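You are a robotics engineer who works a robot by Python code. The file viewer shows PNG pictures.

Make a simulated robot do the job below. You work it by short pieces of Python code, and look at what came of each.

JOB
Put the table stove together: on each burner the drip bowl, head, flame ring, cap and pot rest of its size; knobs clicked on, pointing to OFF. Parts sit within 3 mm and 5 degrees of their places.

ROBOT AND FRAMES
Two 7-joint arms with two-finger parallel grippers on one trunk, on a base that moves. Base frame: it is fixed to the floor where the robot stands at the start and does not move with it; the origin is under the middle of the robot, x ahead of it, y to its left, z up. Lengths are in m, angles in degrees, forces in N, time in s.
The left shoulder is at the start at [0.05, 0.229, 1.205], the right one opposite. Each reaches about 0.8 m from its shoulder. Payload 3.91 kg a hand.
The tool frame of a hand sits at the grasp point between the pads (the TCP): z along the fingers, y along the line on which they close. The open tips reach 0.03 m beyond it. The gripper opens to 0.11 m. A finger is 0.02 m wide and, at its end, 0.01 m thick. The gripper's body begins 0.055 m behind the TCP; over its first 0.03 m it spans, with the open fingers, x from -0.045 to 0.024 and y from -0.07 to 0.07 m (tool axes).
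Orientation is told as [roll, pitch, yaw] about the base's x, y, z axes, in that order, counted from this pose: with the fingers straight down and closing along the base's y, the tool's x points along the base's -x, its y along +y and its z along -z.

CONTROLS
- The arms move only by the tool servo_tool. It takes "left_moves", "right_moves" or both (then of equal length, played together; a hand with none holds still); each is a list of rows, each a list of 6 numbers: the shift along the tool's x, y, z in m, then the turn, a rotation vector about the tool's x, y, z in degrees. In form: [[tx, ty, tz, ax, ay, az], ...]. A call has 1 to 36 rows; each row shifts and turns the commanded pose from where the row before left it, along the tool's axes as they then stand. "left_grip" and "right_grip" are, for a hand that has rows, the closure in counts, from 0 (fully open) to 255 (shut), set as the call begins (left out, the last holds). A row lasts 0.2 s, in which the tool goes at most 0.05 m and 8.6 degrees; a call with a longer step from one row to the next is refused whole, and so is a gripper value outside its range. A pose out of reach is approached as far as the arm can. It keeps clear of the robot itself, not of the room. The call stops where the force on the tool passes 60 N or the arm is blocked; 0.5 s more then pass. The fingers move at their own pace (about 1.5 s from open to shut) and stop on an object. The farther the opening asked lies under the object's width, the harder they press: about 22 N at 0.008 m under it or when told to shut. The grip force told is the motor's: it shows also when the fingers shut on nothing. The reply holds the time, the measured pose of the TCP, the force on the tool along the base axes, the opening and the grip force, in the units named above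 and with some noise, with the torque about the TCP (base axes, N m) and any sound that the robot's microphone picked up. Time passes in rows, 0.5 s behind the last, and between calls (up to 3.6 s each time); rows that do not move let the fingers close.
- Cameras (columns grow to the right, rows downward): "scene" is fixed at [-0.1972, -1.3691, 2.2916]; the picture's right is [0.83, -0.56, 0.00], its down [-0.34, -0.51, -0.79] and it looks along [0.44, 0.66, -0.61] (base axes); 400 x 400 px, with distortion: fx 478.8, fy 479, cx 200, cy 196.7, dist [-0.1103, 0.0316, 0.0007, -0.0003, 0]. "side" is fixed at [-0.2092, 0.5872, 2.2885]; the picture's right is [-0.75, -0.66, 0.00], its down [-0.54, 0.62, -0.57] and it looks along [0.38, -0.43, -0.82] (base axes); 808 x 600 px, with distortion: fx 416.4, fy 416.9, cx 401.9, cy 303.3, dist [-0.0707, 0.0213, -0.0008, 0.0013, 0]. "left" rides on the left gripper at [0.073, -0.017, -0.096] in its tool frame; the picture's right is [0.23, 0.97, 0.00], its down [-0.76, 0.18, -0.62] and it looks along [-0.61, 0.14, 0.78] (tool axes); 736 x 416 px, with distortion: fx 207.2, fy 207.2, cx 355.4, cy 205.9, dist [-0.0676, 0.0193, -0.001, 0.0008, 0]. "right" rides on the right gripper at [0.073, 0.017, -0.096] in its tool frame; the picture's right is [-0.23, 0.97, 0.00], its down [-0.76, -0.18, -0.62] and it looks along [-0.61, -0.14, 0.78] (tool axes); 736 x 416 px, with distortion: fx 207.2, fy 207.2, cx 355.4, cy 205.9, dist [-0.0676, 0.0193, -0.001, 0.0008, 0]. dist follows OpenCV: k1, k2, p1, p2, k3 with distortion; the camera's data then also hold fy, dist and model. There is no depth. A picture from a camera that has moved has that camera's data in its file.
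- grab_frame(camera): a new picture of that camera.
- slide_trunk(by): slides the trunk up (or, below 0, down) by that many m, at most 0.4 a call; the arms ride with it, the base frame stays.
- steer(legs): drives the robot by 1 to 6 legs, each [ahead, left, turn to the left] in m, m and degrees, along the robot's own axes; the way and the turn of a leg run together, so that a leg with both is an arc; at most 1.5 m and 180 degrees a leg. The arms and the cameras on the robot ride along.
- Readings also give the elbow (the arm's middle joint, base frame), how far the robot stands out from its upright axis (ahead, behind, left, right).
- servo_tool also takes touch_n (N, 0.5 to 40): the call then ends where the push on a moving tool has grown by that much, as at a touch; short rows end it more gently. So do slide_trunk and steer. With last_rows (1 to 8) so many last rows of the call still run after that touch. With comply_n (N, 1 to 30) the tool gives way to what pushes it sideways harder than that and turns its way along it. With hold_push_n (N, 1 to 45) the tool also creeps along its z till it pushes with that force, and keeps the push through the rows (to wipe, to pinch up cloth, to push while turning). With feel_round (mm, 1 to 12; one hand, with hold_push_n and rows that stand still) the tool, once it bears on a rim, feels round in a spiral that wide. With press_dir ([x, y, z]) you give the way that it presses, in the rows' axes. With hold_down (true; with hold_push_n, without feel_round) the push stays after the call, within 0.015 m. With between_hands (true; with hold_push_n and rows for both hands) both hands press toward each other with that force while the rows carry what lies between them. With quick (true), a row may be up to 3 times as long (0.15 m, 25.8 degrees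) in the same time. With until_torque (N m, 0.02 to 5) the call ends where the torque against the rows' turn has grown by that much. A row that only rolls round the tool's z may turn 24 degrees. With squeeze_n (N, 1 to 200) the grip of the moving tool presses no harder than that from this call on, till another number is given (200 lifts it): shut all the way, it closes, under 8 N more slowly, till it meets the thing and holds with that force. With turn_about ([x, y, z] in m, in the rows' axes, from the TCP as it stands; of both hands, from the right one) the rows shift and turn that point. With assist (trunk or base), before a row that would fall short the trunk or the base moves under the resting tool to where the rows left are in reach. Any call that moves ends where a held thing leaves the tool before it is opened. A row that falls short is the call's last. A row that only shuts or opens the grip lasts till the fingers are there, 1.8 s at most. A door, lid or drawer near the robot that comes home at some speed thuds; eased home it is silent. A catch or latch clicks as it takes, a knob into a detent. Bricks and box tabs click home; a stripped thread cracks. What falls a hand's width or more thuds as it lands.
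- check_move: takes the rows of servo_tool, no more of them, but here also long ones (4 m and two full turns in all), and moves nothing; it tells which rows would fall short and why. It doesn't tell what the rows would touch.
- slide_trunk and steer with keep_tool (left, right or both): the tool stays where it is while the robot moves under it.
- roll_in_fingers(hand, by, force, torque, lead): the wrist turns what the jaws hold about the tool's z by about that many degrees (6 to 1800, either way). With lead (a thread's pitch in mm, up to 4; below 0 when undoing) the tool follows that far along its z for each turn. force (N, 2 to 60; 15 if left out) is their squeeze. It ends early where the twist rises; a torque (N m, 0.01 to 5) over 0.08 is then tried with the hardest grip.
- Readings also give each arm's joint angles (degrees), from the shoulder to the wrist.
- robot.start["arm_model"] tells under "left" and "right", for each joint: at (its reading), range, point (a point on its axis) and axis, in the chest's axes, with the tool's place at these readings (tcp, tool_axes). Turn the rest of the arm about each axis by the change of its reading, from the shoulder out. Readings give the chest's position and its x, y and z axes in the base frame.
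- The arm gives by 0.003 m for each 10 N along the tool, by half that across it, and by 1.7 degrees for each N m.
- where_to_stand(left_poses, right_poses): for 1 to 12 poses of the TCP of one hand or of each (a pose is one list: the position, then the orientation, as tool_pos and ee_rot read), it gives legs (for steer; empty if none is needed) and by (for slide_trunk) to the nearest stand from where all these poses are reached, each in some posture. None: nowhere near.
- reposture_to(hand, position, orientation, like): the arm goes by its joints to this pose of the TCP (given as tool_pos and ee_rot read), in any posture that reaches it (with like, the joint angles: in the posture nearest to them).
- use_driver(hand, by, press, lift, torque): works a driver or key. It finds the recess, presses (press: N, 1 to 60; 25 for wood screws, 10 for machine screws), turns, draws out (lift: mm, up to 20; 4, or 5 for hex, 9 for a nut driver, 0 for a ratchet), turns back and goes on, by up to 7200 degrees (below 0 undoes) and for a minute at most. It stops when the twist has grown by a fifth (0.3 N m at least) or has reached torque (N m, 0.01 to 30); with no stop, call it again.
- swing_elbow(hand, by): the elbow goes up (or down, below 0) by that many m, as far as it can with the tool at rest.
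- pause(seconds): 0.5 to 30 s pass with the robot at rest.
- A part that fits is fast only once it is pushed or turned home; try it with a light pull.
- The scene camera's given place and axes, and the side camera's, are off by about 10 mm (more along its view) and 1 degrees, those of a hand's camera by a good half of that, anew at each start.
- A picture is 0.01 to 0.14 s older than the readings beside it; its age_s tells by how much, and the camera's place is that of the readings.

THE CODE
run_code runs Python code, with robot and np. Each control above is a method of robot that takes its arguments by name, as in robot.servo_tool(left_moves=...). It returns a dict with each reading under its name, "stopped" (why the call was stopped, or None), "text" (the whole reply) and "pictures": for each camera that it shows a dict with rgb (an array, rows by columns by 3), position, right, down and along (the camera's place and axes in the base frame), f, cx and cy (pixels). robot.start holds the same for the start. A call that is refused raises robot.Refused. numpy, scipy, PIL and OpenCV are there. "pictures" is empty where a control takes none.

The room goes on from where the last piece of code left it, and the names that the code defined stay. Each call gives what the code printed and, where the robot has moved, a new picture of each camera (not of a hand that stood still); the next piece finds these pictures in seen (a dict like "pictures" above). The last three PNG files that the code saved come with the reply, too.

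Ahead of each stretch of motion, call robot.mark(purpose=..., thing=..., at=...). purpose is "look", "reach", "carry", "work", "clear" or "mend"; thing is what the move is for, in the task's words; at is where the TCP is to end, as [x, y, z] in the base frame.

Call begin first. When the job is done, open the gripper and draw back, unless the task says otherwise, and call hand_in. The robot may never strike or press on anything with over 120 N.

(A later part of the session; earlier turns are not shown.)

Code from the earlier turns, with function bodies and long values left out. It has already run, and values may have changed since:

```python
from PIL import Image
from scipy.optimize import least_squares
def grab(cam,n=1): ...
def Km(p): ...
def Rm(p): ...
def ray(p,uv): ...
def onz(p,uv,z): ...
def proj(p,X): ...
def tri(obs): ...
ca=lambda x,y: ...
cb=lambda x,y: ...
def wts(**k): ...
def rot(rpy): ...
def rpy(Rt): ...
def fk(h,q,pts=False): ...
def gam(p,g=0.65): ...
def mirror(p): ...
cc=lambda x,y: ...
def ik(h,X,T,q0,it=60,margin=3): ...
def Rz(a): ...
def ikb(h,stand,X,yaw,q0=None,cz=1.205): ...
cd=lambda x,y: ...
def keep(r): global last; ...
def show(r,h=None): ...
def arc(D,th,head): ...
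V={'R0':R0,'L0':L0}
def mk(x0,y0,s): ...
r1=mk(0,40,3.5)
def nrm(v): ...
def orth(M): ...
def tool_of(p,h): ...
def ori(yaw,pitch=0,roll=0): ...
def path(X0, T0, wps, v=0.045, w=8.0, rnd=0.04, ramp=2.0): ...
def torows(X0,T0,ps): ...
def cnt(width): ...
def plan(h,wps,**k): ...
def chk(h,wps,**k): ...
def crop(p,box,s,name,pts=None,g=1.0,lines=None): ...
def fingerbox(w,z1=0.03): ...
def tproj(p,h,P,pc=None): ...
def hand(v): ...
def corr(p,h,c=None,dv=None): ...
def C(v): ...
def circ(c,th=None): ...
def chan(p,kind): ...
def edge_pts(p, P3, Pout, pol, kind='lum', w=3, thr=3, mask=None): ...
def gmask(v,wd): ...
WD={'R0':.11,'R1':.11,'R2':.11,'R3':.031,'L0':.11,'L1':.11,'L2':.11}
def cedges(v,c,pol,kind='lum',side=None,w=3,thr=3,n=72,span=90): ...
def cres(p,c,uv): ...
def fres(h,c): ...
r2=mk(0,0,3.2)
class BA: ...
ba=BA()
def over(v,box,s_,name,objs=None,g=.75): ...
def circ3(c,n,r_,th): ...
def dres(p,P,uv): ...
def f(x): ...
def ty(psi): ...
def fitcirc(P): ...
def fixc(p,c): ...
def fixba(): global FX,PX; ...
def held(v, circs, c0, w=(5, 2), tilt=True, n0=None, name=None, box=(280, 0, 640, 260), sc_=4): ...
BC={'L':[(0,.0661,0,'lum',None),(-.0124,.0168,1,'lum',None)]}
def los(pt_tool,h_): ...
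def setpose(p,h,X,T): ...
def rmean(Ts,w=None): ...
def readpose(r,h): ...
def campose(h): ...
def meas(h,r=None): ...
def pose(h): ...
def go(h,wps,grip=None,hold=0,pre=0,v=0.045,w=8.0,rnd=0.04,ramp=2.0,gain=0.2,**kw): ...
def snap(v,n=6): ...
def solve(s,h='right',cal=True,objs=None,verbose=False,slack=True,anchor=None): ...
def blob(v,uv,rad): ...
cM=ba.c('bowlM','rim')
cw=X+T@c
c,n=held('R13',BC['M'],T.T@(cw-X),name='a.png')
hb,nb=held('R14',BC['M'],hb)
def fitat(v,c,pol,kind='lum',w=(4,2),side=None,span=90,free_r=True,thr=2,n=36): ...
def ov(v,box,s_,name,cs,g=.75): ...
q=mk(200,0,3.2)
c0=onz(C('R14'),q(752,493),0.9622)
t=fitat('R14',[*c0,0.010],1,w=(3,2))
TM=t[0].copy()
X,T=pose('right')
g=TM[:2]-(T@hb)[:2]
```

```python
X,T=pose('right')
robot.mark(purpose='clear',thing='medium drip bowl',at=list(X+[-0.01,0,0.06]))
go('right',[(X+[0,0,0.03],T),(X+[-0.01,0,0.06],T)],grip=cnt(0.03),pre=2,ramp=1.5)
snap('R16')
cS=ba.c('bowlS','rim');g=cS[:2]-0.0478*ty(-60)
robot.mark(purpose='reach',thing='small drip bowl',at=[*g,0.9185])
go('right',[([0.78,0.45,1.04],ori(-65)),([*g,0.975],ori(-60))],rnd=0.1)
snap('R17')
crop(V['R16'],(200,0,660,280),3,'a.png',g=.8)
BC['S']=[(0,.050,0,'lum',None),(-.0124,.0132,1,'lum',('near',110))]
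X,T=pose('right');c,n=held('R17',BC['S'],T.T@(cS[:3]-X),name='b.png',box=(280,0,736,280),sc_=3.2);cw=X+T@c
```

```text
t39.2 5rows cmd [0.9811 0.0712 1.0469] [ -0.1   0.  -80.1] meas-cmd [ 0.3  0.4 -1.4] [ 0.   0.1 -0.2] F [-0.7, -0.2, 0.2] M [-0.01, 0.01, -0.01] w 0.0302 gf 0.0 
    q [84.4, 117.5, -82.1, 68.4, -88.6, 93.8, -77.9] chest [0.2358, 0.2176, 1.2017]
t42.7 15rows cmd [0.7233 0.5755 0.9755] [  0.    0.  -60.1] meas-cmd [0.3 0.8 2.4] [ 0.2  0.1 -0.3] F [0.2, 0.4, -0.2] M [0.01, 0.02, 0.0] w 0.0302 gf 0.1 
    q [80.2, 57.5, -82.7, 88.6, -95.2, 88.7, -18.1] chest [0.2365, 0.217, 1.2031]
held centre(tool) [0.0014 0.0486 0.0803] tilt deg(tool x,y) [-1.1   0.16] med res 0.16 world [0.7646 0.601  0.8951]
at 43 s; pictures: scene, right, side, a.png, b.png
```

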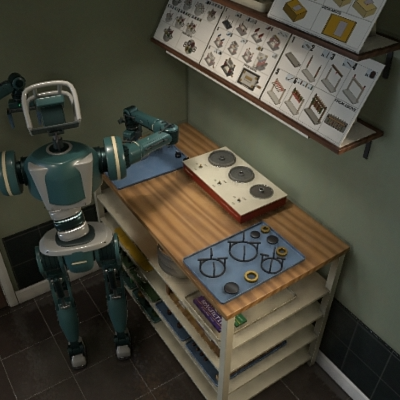

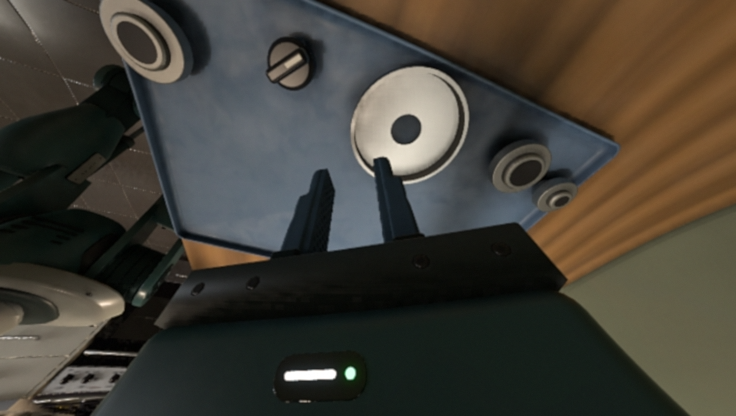

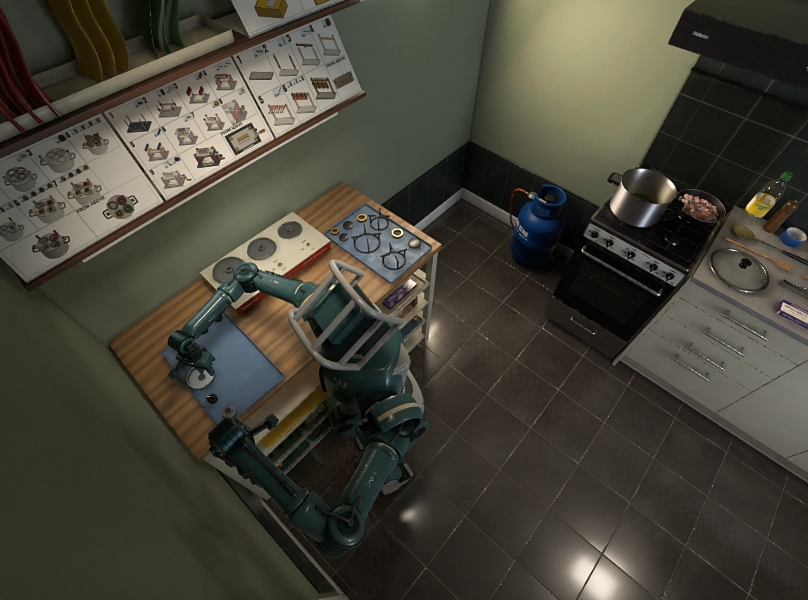

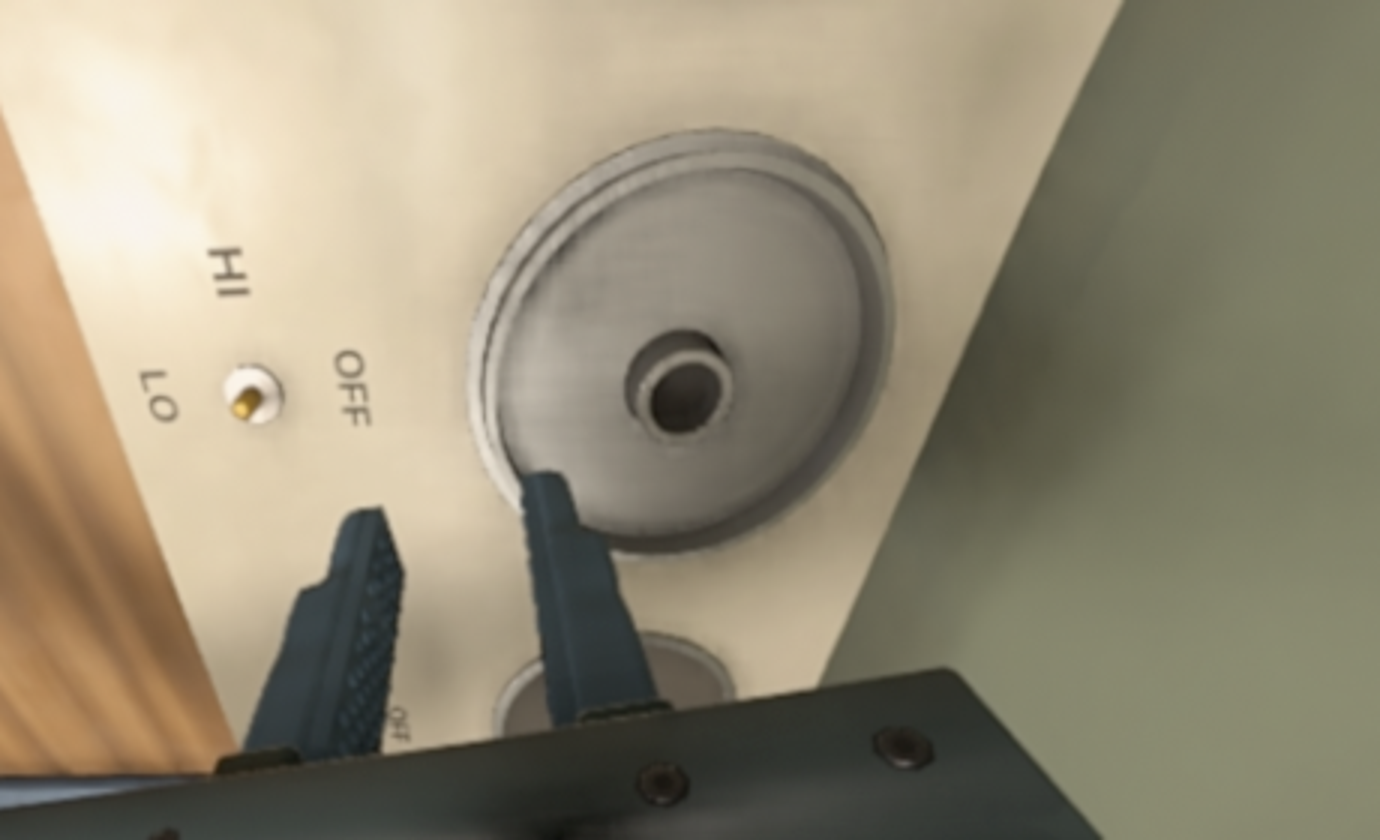

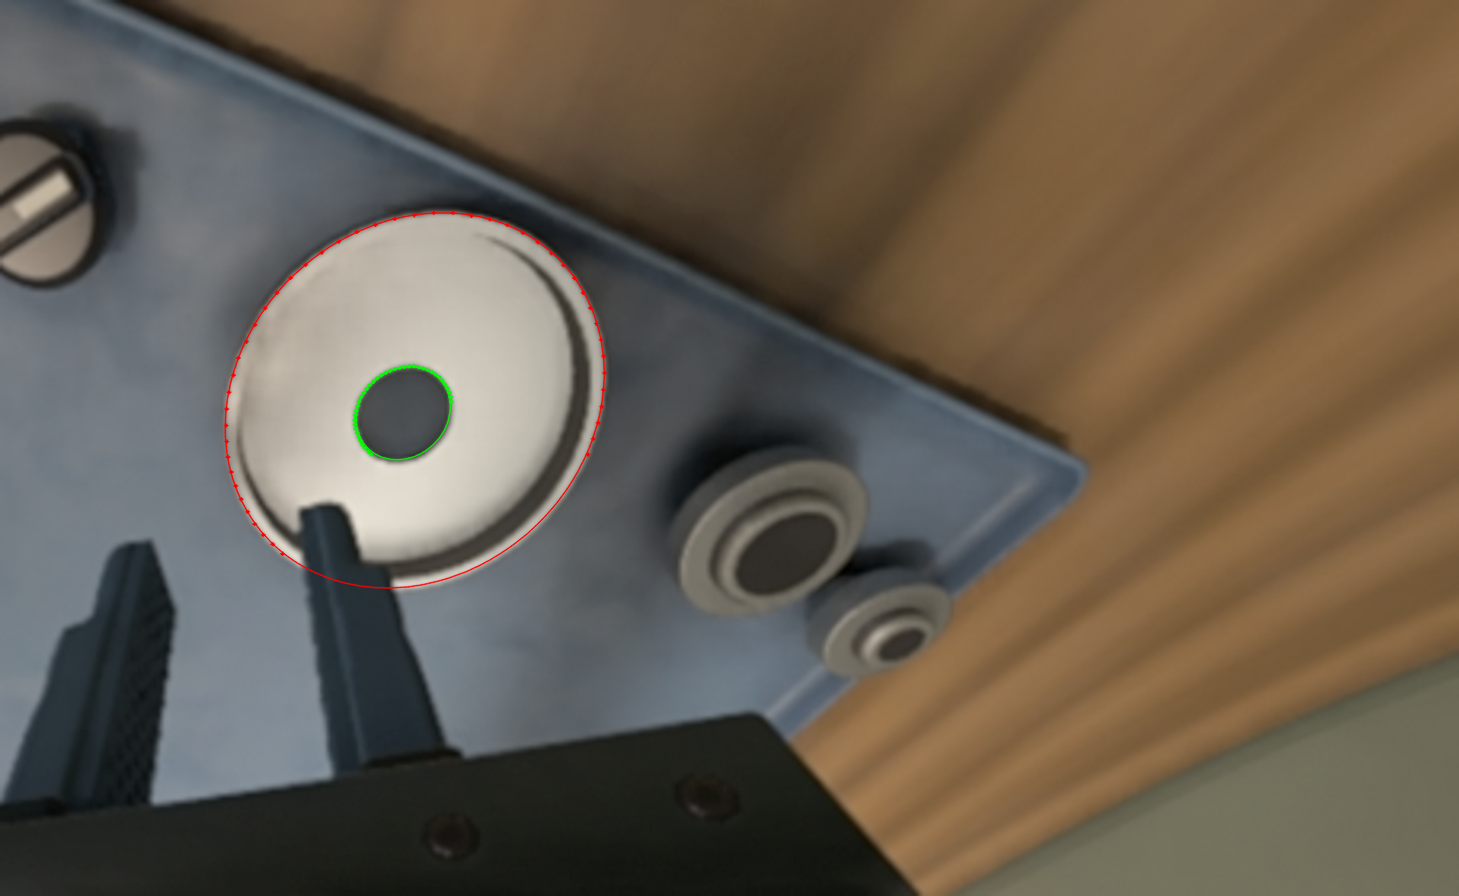

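```python
g=cw[:2]-0.0477*ty(-60)
go('right',[([*g,0.9183],ori(-60))],v=0.025,ramp=1.5)
snap('R18');X,T=pose('right');c,n=held('R18',BC['S'],T.T@(cw-X),name='a.png',box=(280,0,736,280),sc_=3.2)
Tt=ori(-95);tS=np.array([1.040,-0.0735,0.9622]);tgt=tS-Tt@los(c+[0,0,.0124],0.02)
wp=[(X+[0,0,0.09],T),([0.82,0.28,1.055],ori(-80)),(tgt+[-0.03,0.03,0.035],Tt),(tgt,Tt)]
ck=chk('right',wp+[(tgt+[0.008,-0.012,-0.035],Tt)]);print(ck)
if np.linalg.norm(c[:2]-[0,0.0477])<0.003 and c[2]<0.0265 and 'every row' in ck:
    robot.mark(purpose='carry',thing='small drip bowl',at=[0.993,-0.069,0.985])
    go('right',[],grip=255,hold=1)
    go('right',wp,v=0.045,rnd=0.06)
    snap('R19');hb,nb=held('R19',BC['S'],c,name='b.png',box=(200,0,640,280),sc_=3.2)
```

```text
t43.9 4rows cmd [0.7232 0.5773 0.9185] [ -0.   0. -60.] meas-cmd [-0.6  0.7  0.9] [ 0.2  0.1 -0.2] F [-0.1, 0.6, -0.6] M [0.01, -0.01, 0.01] w 0.0302 gf 0.1 
    q [74.4, 55.9, -84.5, 85.9, -98.1, 81.8, -18.8] chest [0.2365, 0.2172, 1.2031]
held centre(tool) [-0.0009  0.0478  0.0238] tilt deg(tool x,y) [-1.3  -0.33] med res 0.21 world [0.7651 0.6004 0.8947]
every row is in reach
t44.7 1rows cmd [0.7232 0.5773 0.9185] [ -0.   0. -60.] meas-cmd [0.2 1.3 1.2] [0.2 0.1 0.4] F [0.2, 0.7, 0.3] M [-0.02, -0.02, 0.04] w 0.0033 gf 21.6 
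    q [74.4, 55.9, -84.5, 85.9, -98.1, 81.8, -19.3] chest [0.2365, 0.2171, 1.2031]
t49.2 20rows cmd [ 0.9891 -0.0572  1.0188] [  0.   -0.  -94.9] meas-cmd [ 1.1 -0.2  2.2] [-0.  -0.1  0.3] F [-0.5, 0.6, -0.8] M [0.01, 0.02, -0.03] w 0.0031 gf 22.2 
    q [88.2, 119.0, -87.8, 46.4, -89.8, 91.0, -86.9] chest [0.2363, 0.2177, 1.1996]
held centre(tool) [-0.0004  0.0469  0.0225] tilt deg(tool x,y) [0.02 0.2 ] med res 0.15 world [ 1.0358 -0.0616  0.9964]
at 49 s; pictures: scene, right, side, a.png, b.png
```

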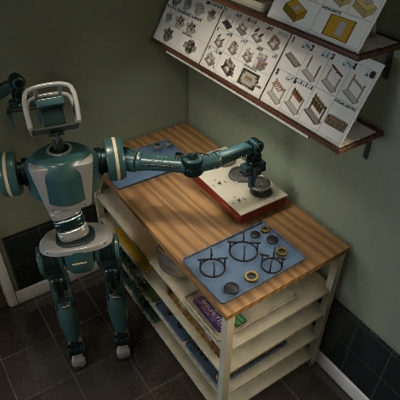

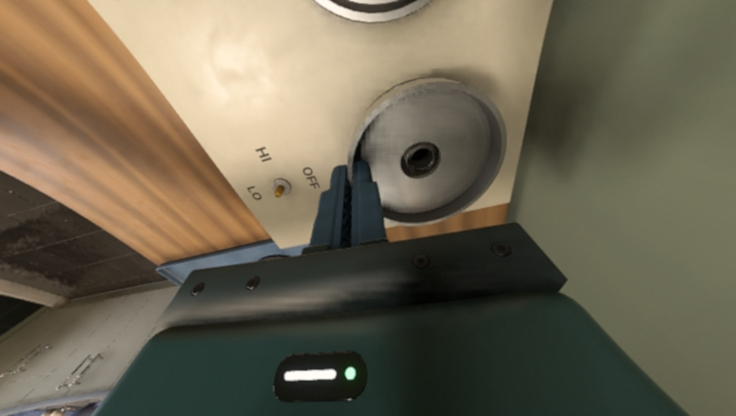

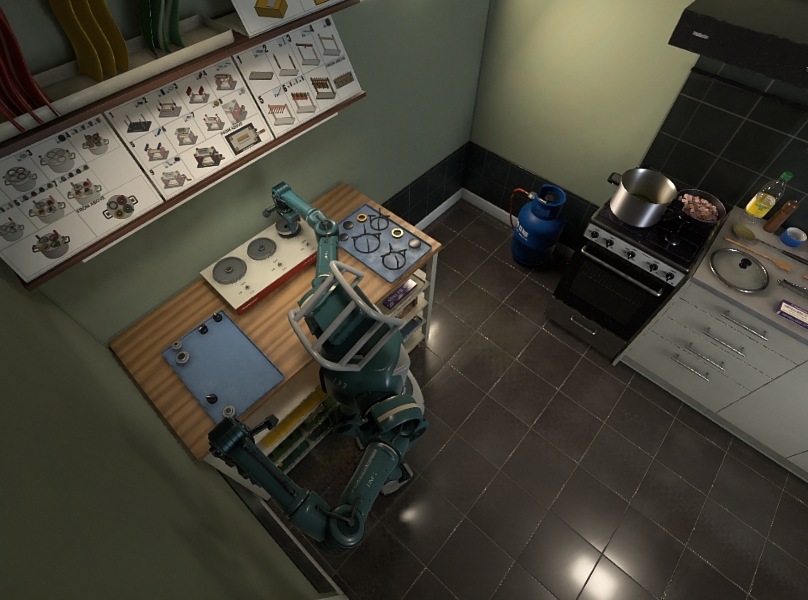

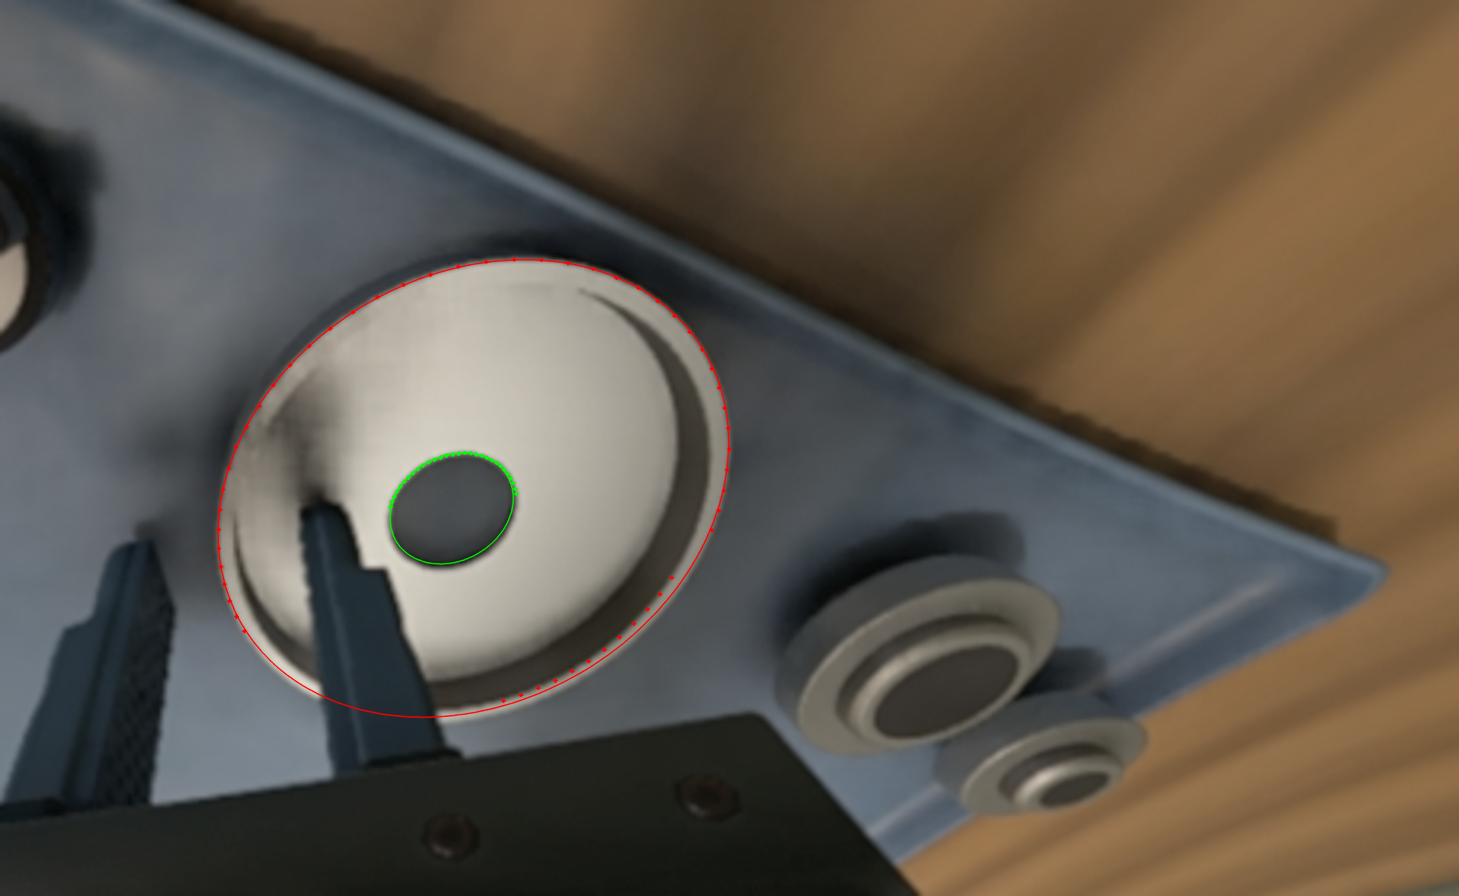

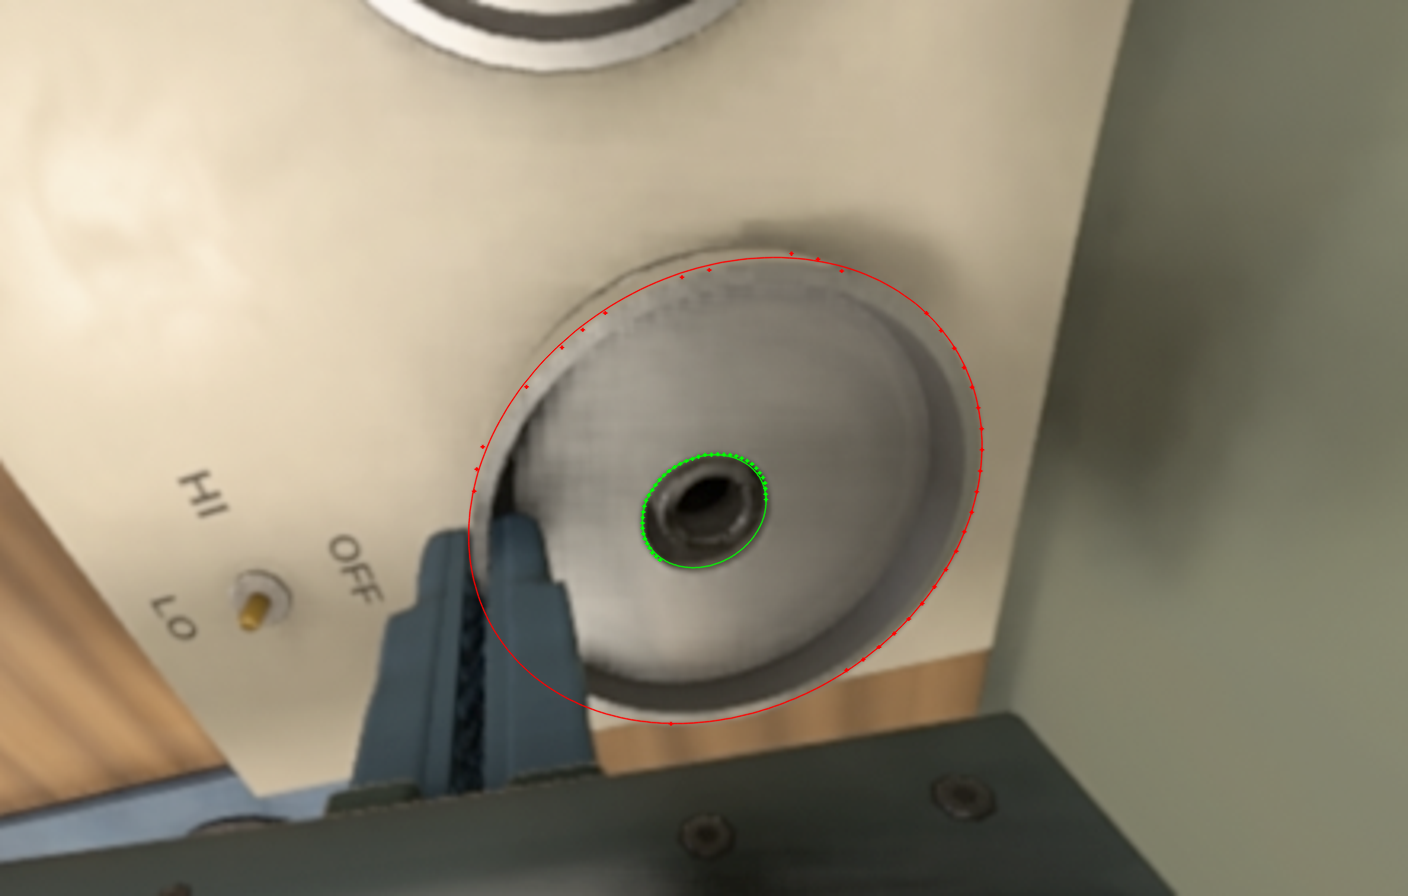

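```python
c0=onz(C('R19'),q(706,503),0.9622)
t=fitat('R19',[*c0,0.0082],1,w=(2,2))
ov('R19',(385,120,460,195),10,'a.png',[t])
# stove front/back edges at z=0.946 in each view
def lineedge(v,A,B,nout,pol,kind='lum',w=5,thr=4,n=60):
    P=np.linspace(A,B,n);p=C(v);ok=((P-p['position'])@p['along']>0.03)
    cc_=(P-p['position'])@Rm(p);ok&=np.hypot(cc_[:,0],cc_[:,1])<2.2*cc_[:,2];P=P[ok]
    if len(P)<3:return np.zeros((0,2))
    return edge_pts(p,P,P+np.array(nout)*.002,pol,kind,w,thr,gmask(v,WD[v]))
sy=np.radians(-2.2);ex=np.array([np.cos(sy),np.sin(sy),0]);ey=np.array([-np.sin(sy),np.cos(sy),0])
BLc=np.array([1.1438,0.3368,0.946])
for v in ['R8','R9','R10','R11','R14','R15','R16','R19']:
    out=[]
    for off,nn in[(0,ex),(-0.274,-ex)]:
        uv=lineedge(v,BLc+ex*off,BLc+ex*off-ey*0.49,nn,-1,w=7)
        Q=onz(C(v),uv,0.946)-BLc;a=Q@ey;b=Q@ex;k=np.polyfit(a,b,1);ok=np.abs(b-np.polyval(k,a))<0.001;k=np.polyfit(a[ok],b[ok],1)
        am=(tool_of(V[v],'right')[0]-BLc)@ey+0.02;out.append((np.polyval(k,am)*1e3,np.degrees(k[0]),ok.sum()))
    print(v,np.round(out,2).tolist(),'width %.2f'%(out[0][0]-out[1][0]),'camz %.3f'%C(v)['position'][2])
```

```text
circle [ 1.0411 -0.0725  0.9622  0.0084] 32 med res 0.07
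R8 [[-2.62, 2.38, 7.0], [-269.09, -0.25, 26.0]] width 266.48 camz 1.107
R9 [[-3.54, 4.08, 6.0], [-268.84, -0.41, 24.0]] width 265.30 camz 1.099
R10 [[-1.08, -0.57, 16.0], [-269.49, -0.35, 21.0]] width 268.41 camz 1.079
R11 [[-0.86, -0.6, 25.0], [-268.65, -0.33, 29.0]] width 267.79 camz 1.139
R14 [[0.8, -0.09, 15.0], [-266.76, -0.04, 15.0]] width 267.56 camz 1.117
R15 [[1.8, -0.58, 16.0], [-267.93, -0.56, 15.0]] width 269.73 camz 1.082
R16 [[2.82, -0.52, 25.0], [-267.29, -0.39, 21.0]] width 270.11 camz 1.142
R19 [[2.14, -0.5, 18.0], [-264.78, -0.21, 8.0]] width 266.92 camz 1.114
at 49 s; pictures: a.png
```

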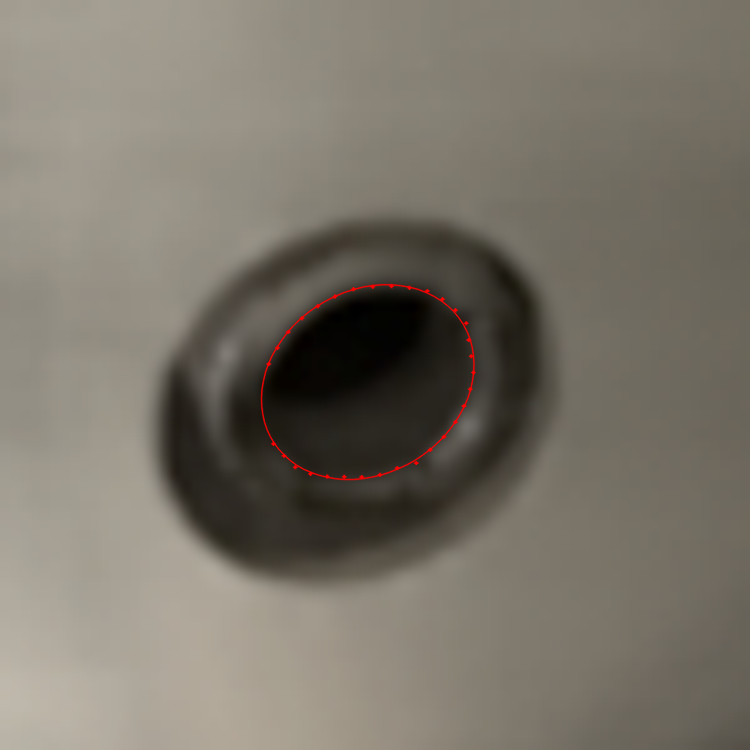

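```python
TS=np.array([1.0413,-0.073,0.9615,0.0084]);X,T=pose('right');g=TS[:2]-(T@hb)[:2]
go('right',[([*g,1.0065],T),([*g,0.979],T)],v=0.005,ramp=0,rnd=0.002,touch_n=3)
snap('R20');hb2,nb2=held('R20',BC['S'],hb,name='a.png',box=(200,0,640,280),sc_=3.2)
```

```text
t51.6 9rows cmd [ 0.9947 -0.0685  0.9852] [  0.   -0.  -94.9] meas-cmd [ 1.1 -0.7 -0. ] [ 0.1 -0.   0.1] F [-0.2, 0.3, 0.5] M [0.01, 0.03, 0.01] w 0.0031 gf 22.1 
    q [92.9, 116.5, -96.0, 39.9, -88.2, 86.7, -90.9] chest [0.2361, 0.2178, 1.1995]
    ["stopped in row 9 (right hand): the force on the tool changed by as much as was asked; the commanded pose now lies on the row's line, as far along as the tool got"]
held centre(tool) [-0.0008  0.047   0.0234] tilt deg(tool x,y) [-2.73 -1.15] med res 0.3 world [ 1.0414 -0.0734  0.9618]
at 52 s; pictures: scene, right, side, a.png
```

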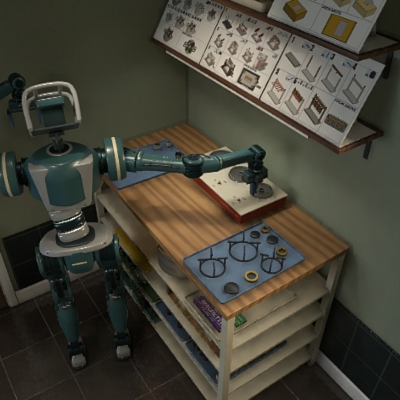

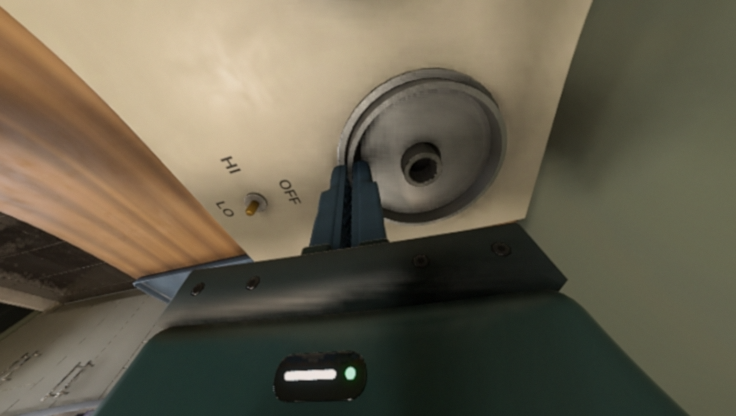

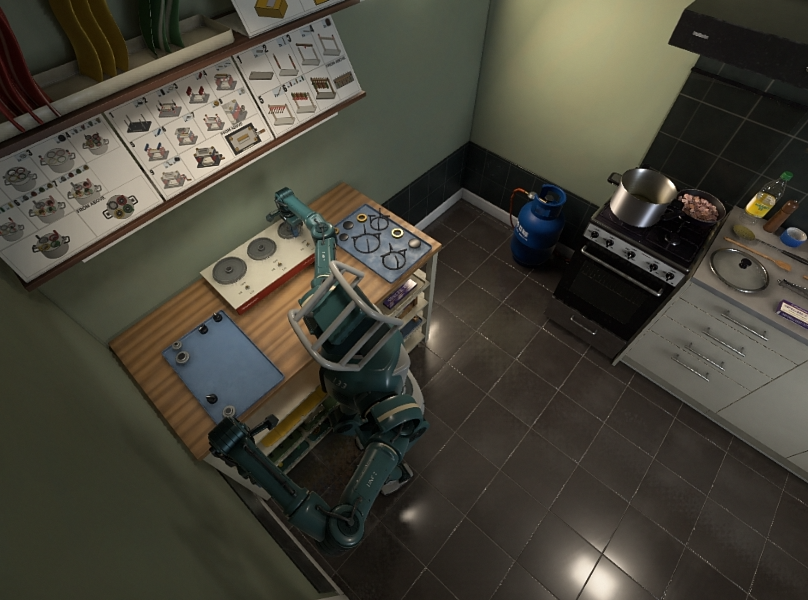

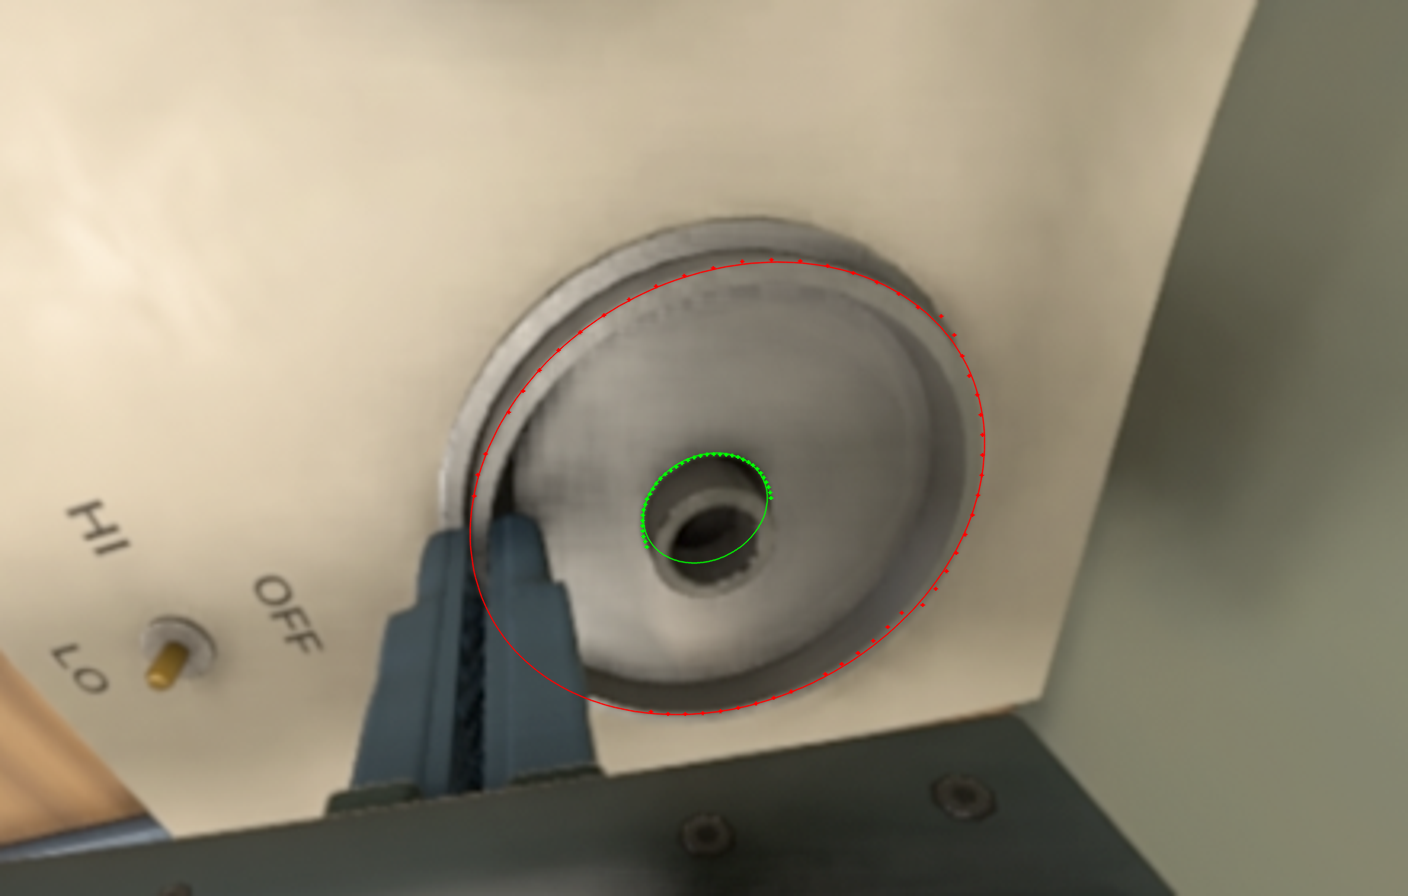

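```python
X,T=pose('right')
robot.mark(purpose='clear',thing='small drip bowl',at=list(X+[-0.01,0.005,0.06]))
go('right',[(X+[0,0,0.03],T),(X+[-0.01,0.005,0.06],T)],grip=cnt(0.03),pre=2,ramp=1.5)
snap('R21')
w3=mk(280,0,3.2)
HP={'hL':tri([(C('R17'),w3(786,553)),(C('R18'),w3(946,690))]),'hS':tri([(C('R17'),w3(901,644)),(C('R18'),w3(1075,790))]),
    'hM':tri([(C('R17'),(133,41)),(C('R2'),r2(1096,487)),(C('R1'),r1(1123,476))])}
print(HP)
crop(V['R21'],(200,0,660,280),3,'a.png',g=.8);crop(V['R17'],(80,0,330,110),5.5,'b.png',g=.7);crop(V['R18'],(500,150,660,270),9,'c.png',g=.7)
```

```text
t53.5 5rows cmd [ 0.9851 -0.0634  1.0453] [  0.    0.  -94.9] meas-cmd [2.  0.4 0.5] [ 0.1 -0.1  0.1] F [-0.6, 0.2, -0.2] M [0.04, -0.02, -0.01] w 0.0302 gf 0.1 
    q [82.8, 119.8, -82.9, 46.2, -88.0, 92.9, -87.6] chest [0.2363, 0.2177, 1.1996]
{'hL': (array([0.87635771, 0.60615032, 0.91054396]), [array([-0.,  0.]), array([ 0.1, -0. ])]), 'hS': (array([0.93550197, 0.59194097, 0.91274279]), [array([-0.3,  0.2]), array([ 0.5, -0.2])]), 'hM': (array([0.56877686, 0.609571  , 0.9107734 ]), [array([0.6, 1.1]), array([-0.2,  0.2]), array([ 0.4, -0.1])])}
at 54 s; pictures: scene, right, side, a.png, b.png, c.png
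```

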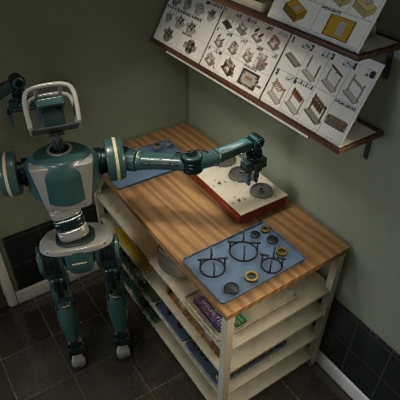

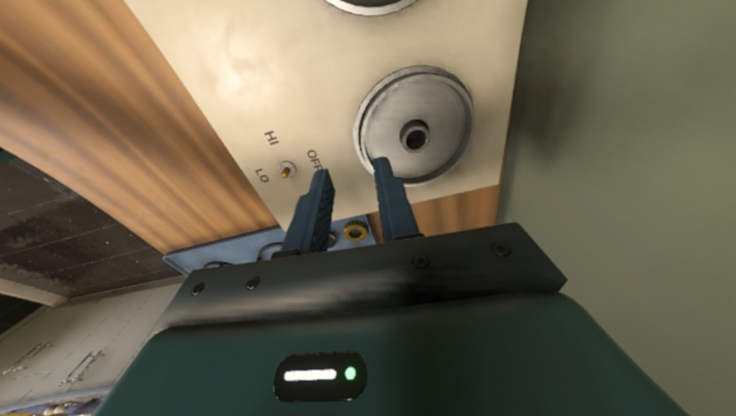

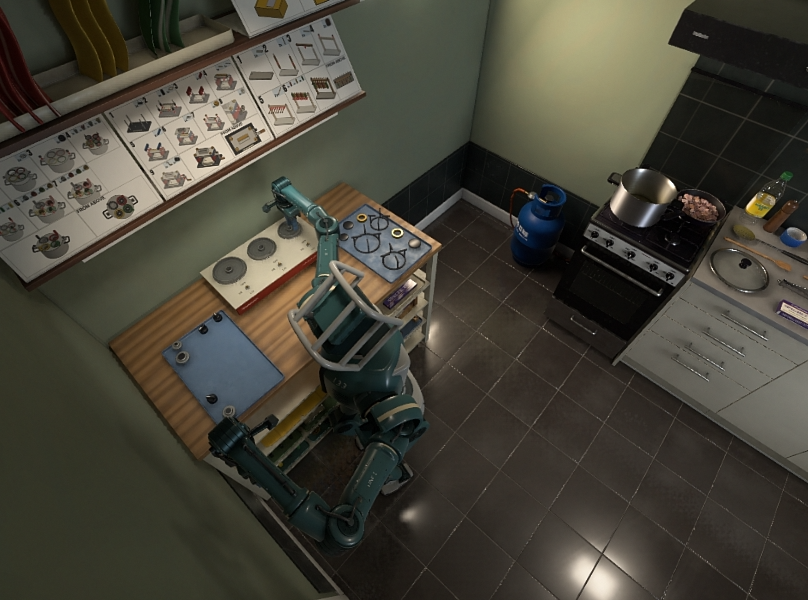

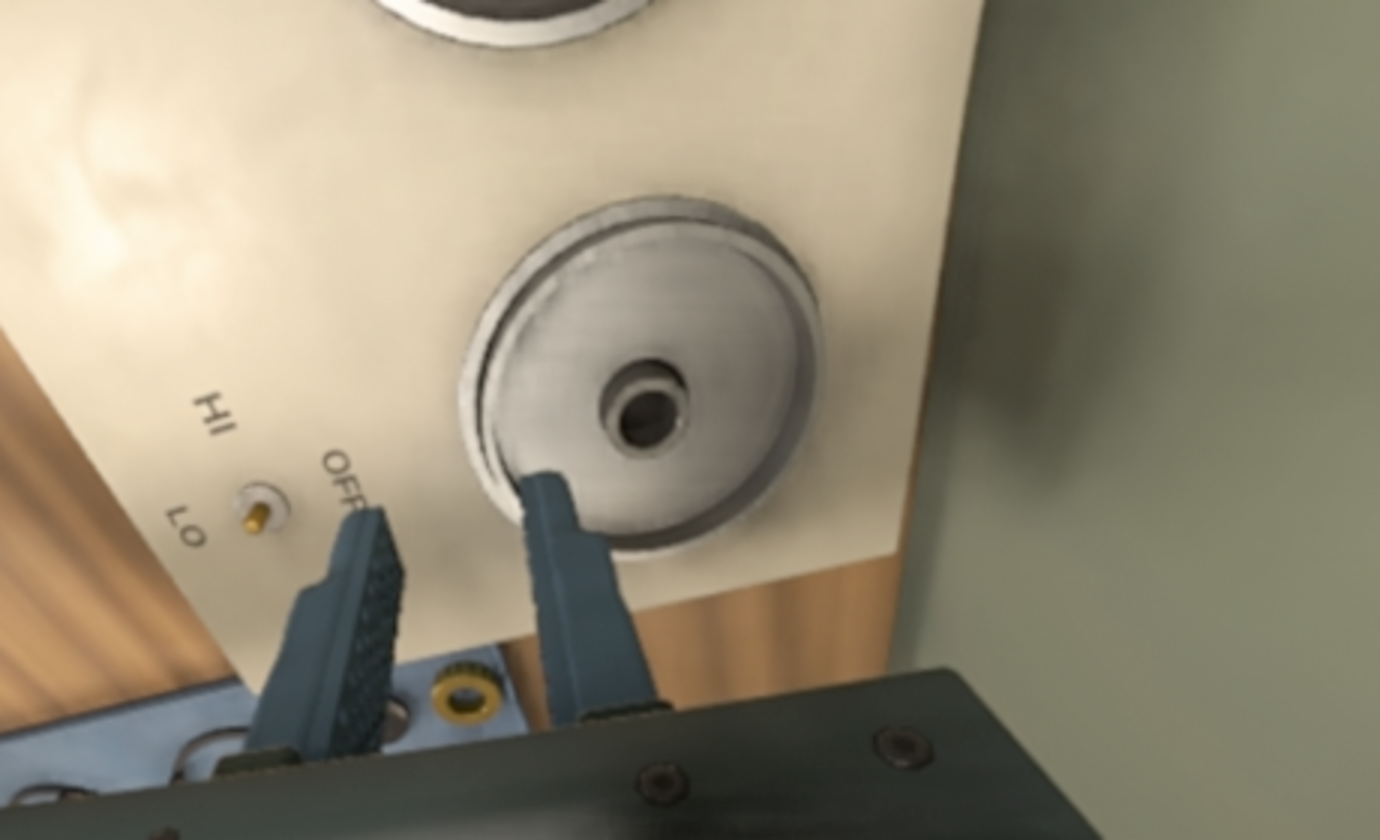

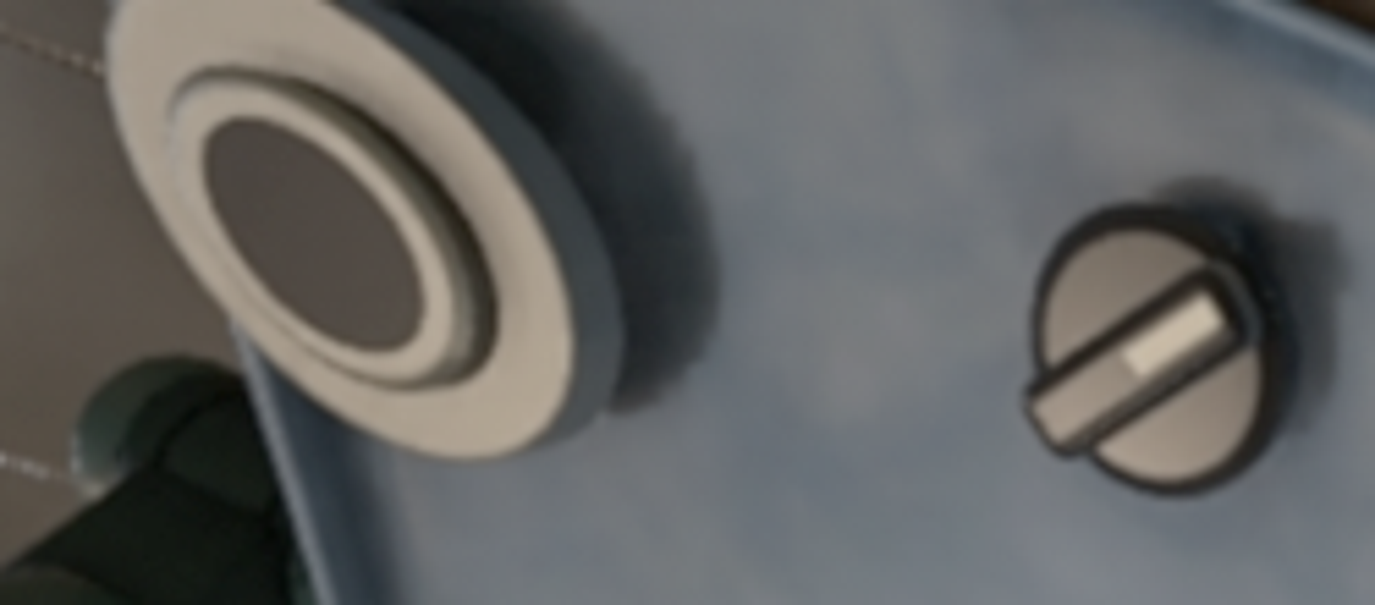

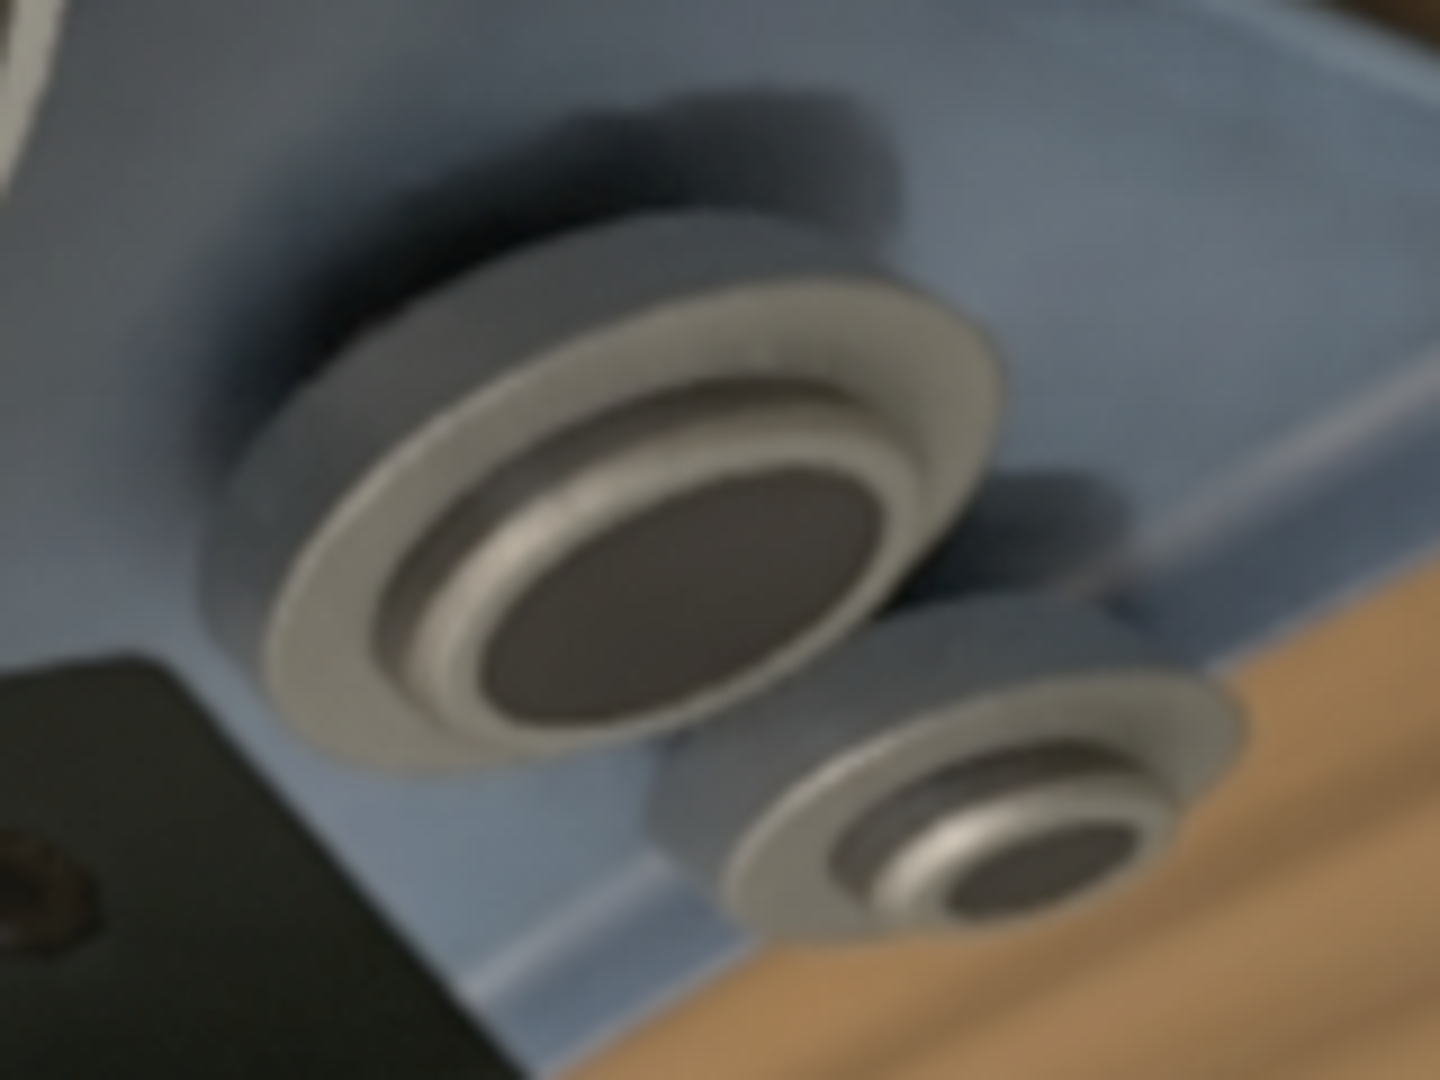

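```python
for o,xy,rd,rr in[('hL',(.8764,.6062),.017,.029),('hM',(.5688,.6096),.0125,.0255),('hS',(.9355,.5919),.009,.022)]:
    ba.addc(o,'dark',[*xy,.911,rd]);ba.addc(o,'disc',[*xy,.904,rr])
def headobs(w):
    for o,vs in[('hL',['R17','R18']),('hS',['R17','R18']),('hM',['R17','R2','R1'])]:
        for v in vs:
            ba.obs(v,o,'dark',1,'lum',w=w,n=30)
            if v in('R17','R18'):ba.obs(v,o,'disc',-1,'rb' ,w=w,n=48,thr=2,side='near',span=85)
    ba.obs('R3','hM','disc',-1,'rb',w=w,n=48,thr=2)
headobs(3);ba.solve(objs=['hL','hM','hS'],cal=False,slack=False);headobs(2);ba.solve(objs=['hL','hM','hS'],cal=False,slack=False,verbose=True)
a=over('R18',(500,150,660,270),5,None,objs=['hL','hS']);b=over('R17',(470,120,630,240),5,None,objs=['hL','hS']);c=over('R17',(70,0,230,120),5,None,objs=['hM']);d=over('R3',(500,0,660,120),5,None,objs=['hM'])
Image.fromarray(np.vstack([np.hstack([a,b]),np.hstack([c,d])])).save('a.png')
```

```text
{}
hL x=0.8761(1.1) y=0.6080(0.3) dark.z=0.9114(0.8) dark.r=0.0151(0.1) disc.z=0.9076(1.4) disc.r=0.0290(0.7)
hM x=0.5701(0.2) y=0.6100(0.2) dark.z=0.9122(0.3) dark.r=0.0114(0.1) disc.z=0.9051(0.2) disc.r=0.0232(0.2)
hS x=0.9376(0.8) y=0.5911(0.3) dark.z=0.9109(0.4) dark.r=0.0076(0.1) disc.z=0.9040(20.0) disc.r=0.0220(20.0)
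   R17 hL dark 22 mean 0.18 rms 0.99
   R17 hL disc 13 mean 0.16 rms 0.47
   R18 hL dark 18 mean 0.13 rms 0.81
   R18 hL disc 10 mean 0.23 rms 0.90
   R17 hS dark 27 mean 0.08 rms 0.39
   R18 hS dark 29 mean -0.21 rms 0.61
   R17 hM dark 17 mean -1.29 rms 2.35
   R17 hM disc 17 mean 0.27 rms 0.43
   R2 hM dark 30 mean 0.45 rms 0.40
   R1 hM dark 30 mean 0.45 rms 0.19
   R3 hM disc 17 mean -0.15 rms 0.21
{}
hL x=0.8768(0.7) y=0.6072(0.2) dark.z=0.9108(0.5) dark.r=0.0151(0.1) disc.z=0.9053(0.5) disc.r=0.0277(0.4)
hM x=0.5703(0.2) y=0.6096(0.1) dark.z=0.9107(0.2) dark.r=0.0105(0.1) disc.z=0.9052(0.1) disc.r=0.0229(0.1)
hS x=0.9375(0.7) y=0.5910(0.2) dark.z=0.9113(0.4) dark.r=0.0069(0.1) disc.z=0.9040(20.0) disc.r=0.0220(20.0)
at 54 s; pictures: a.png
```

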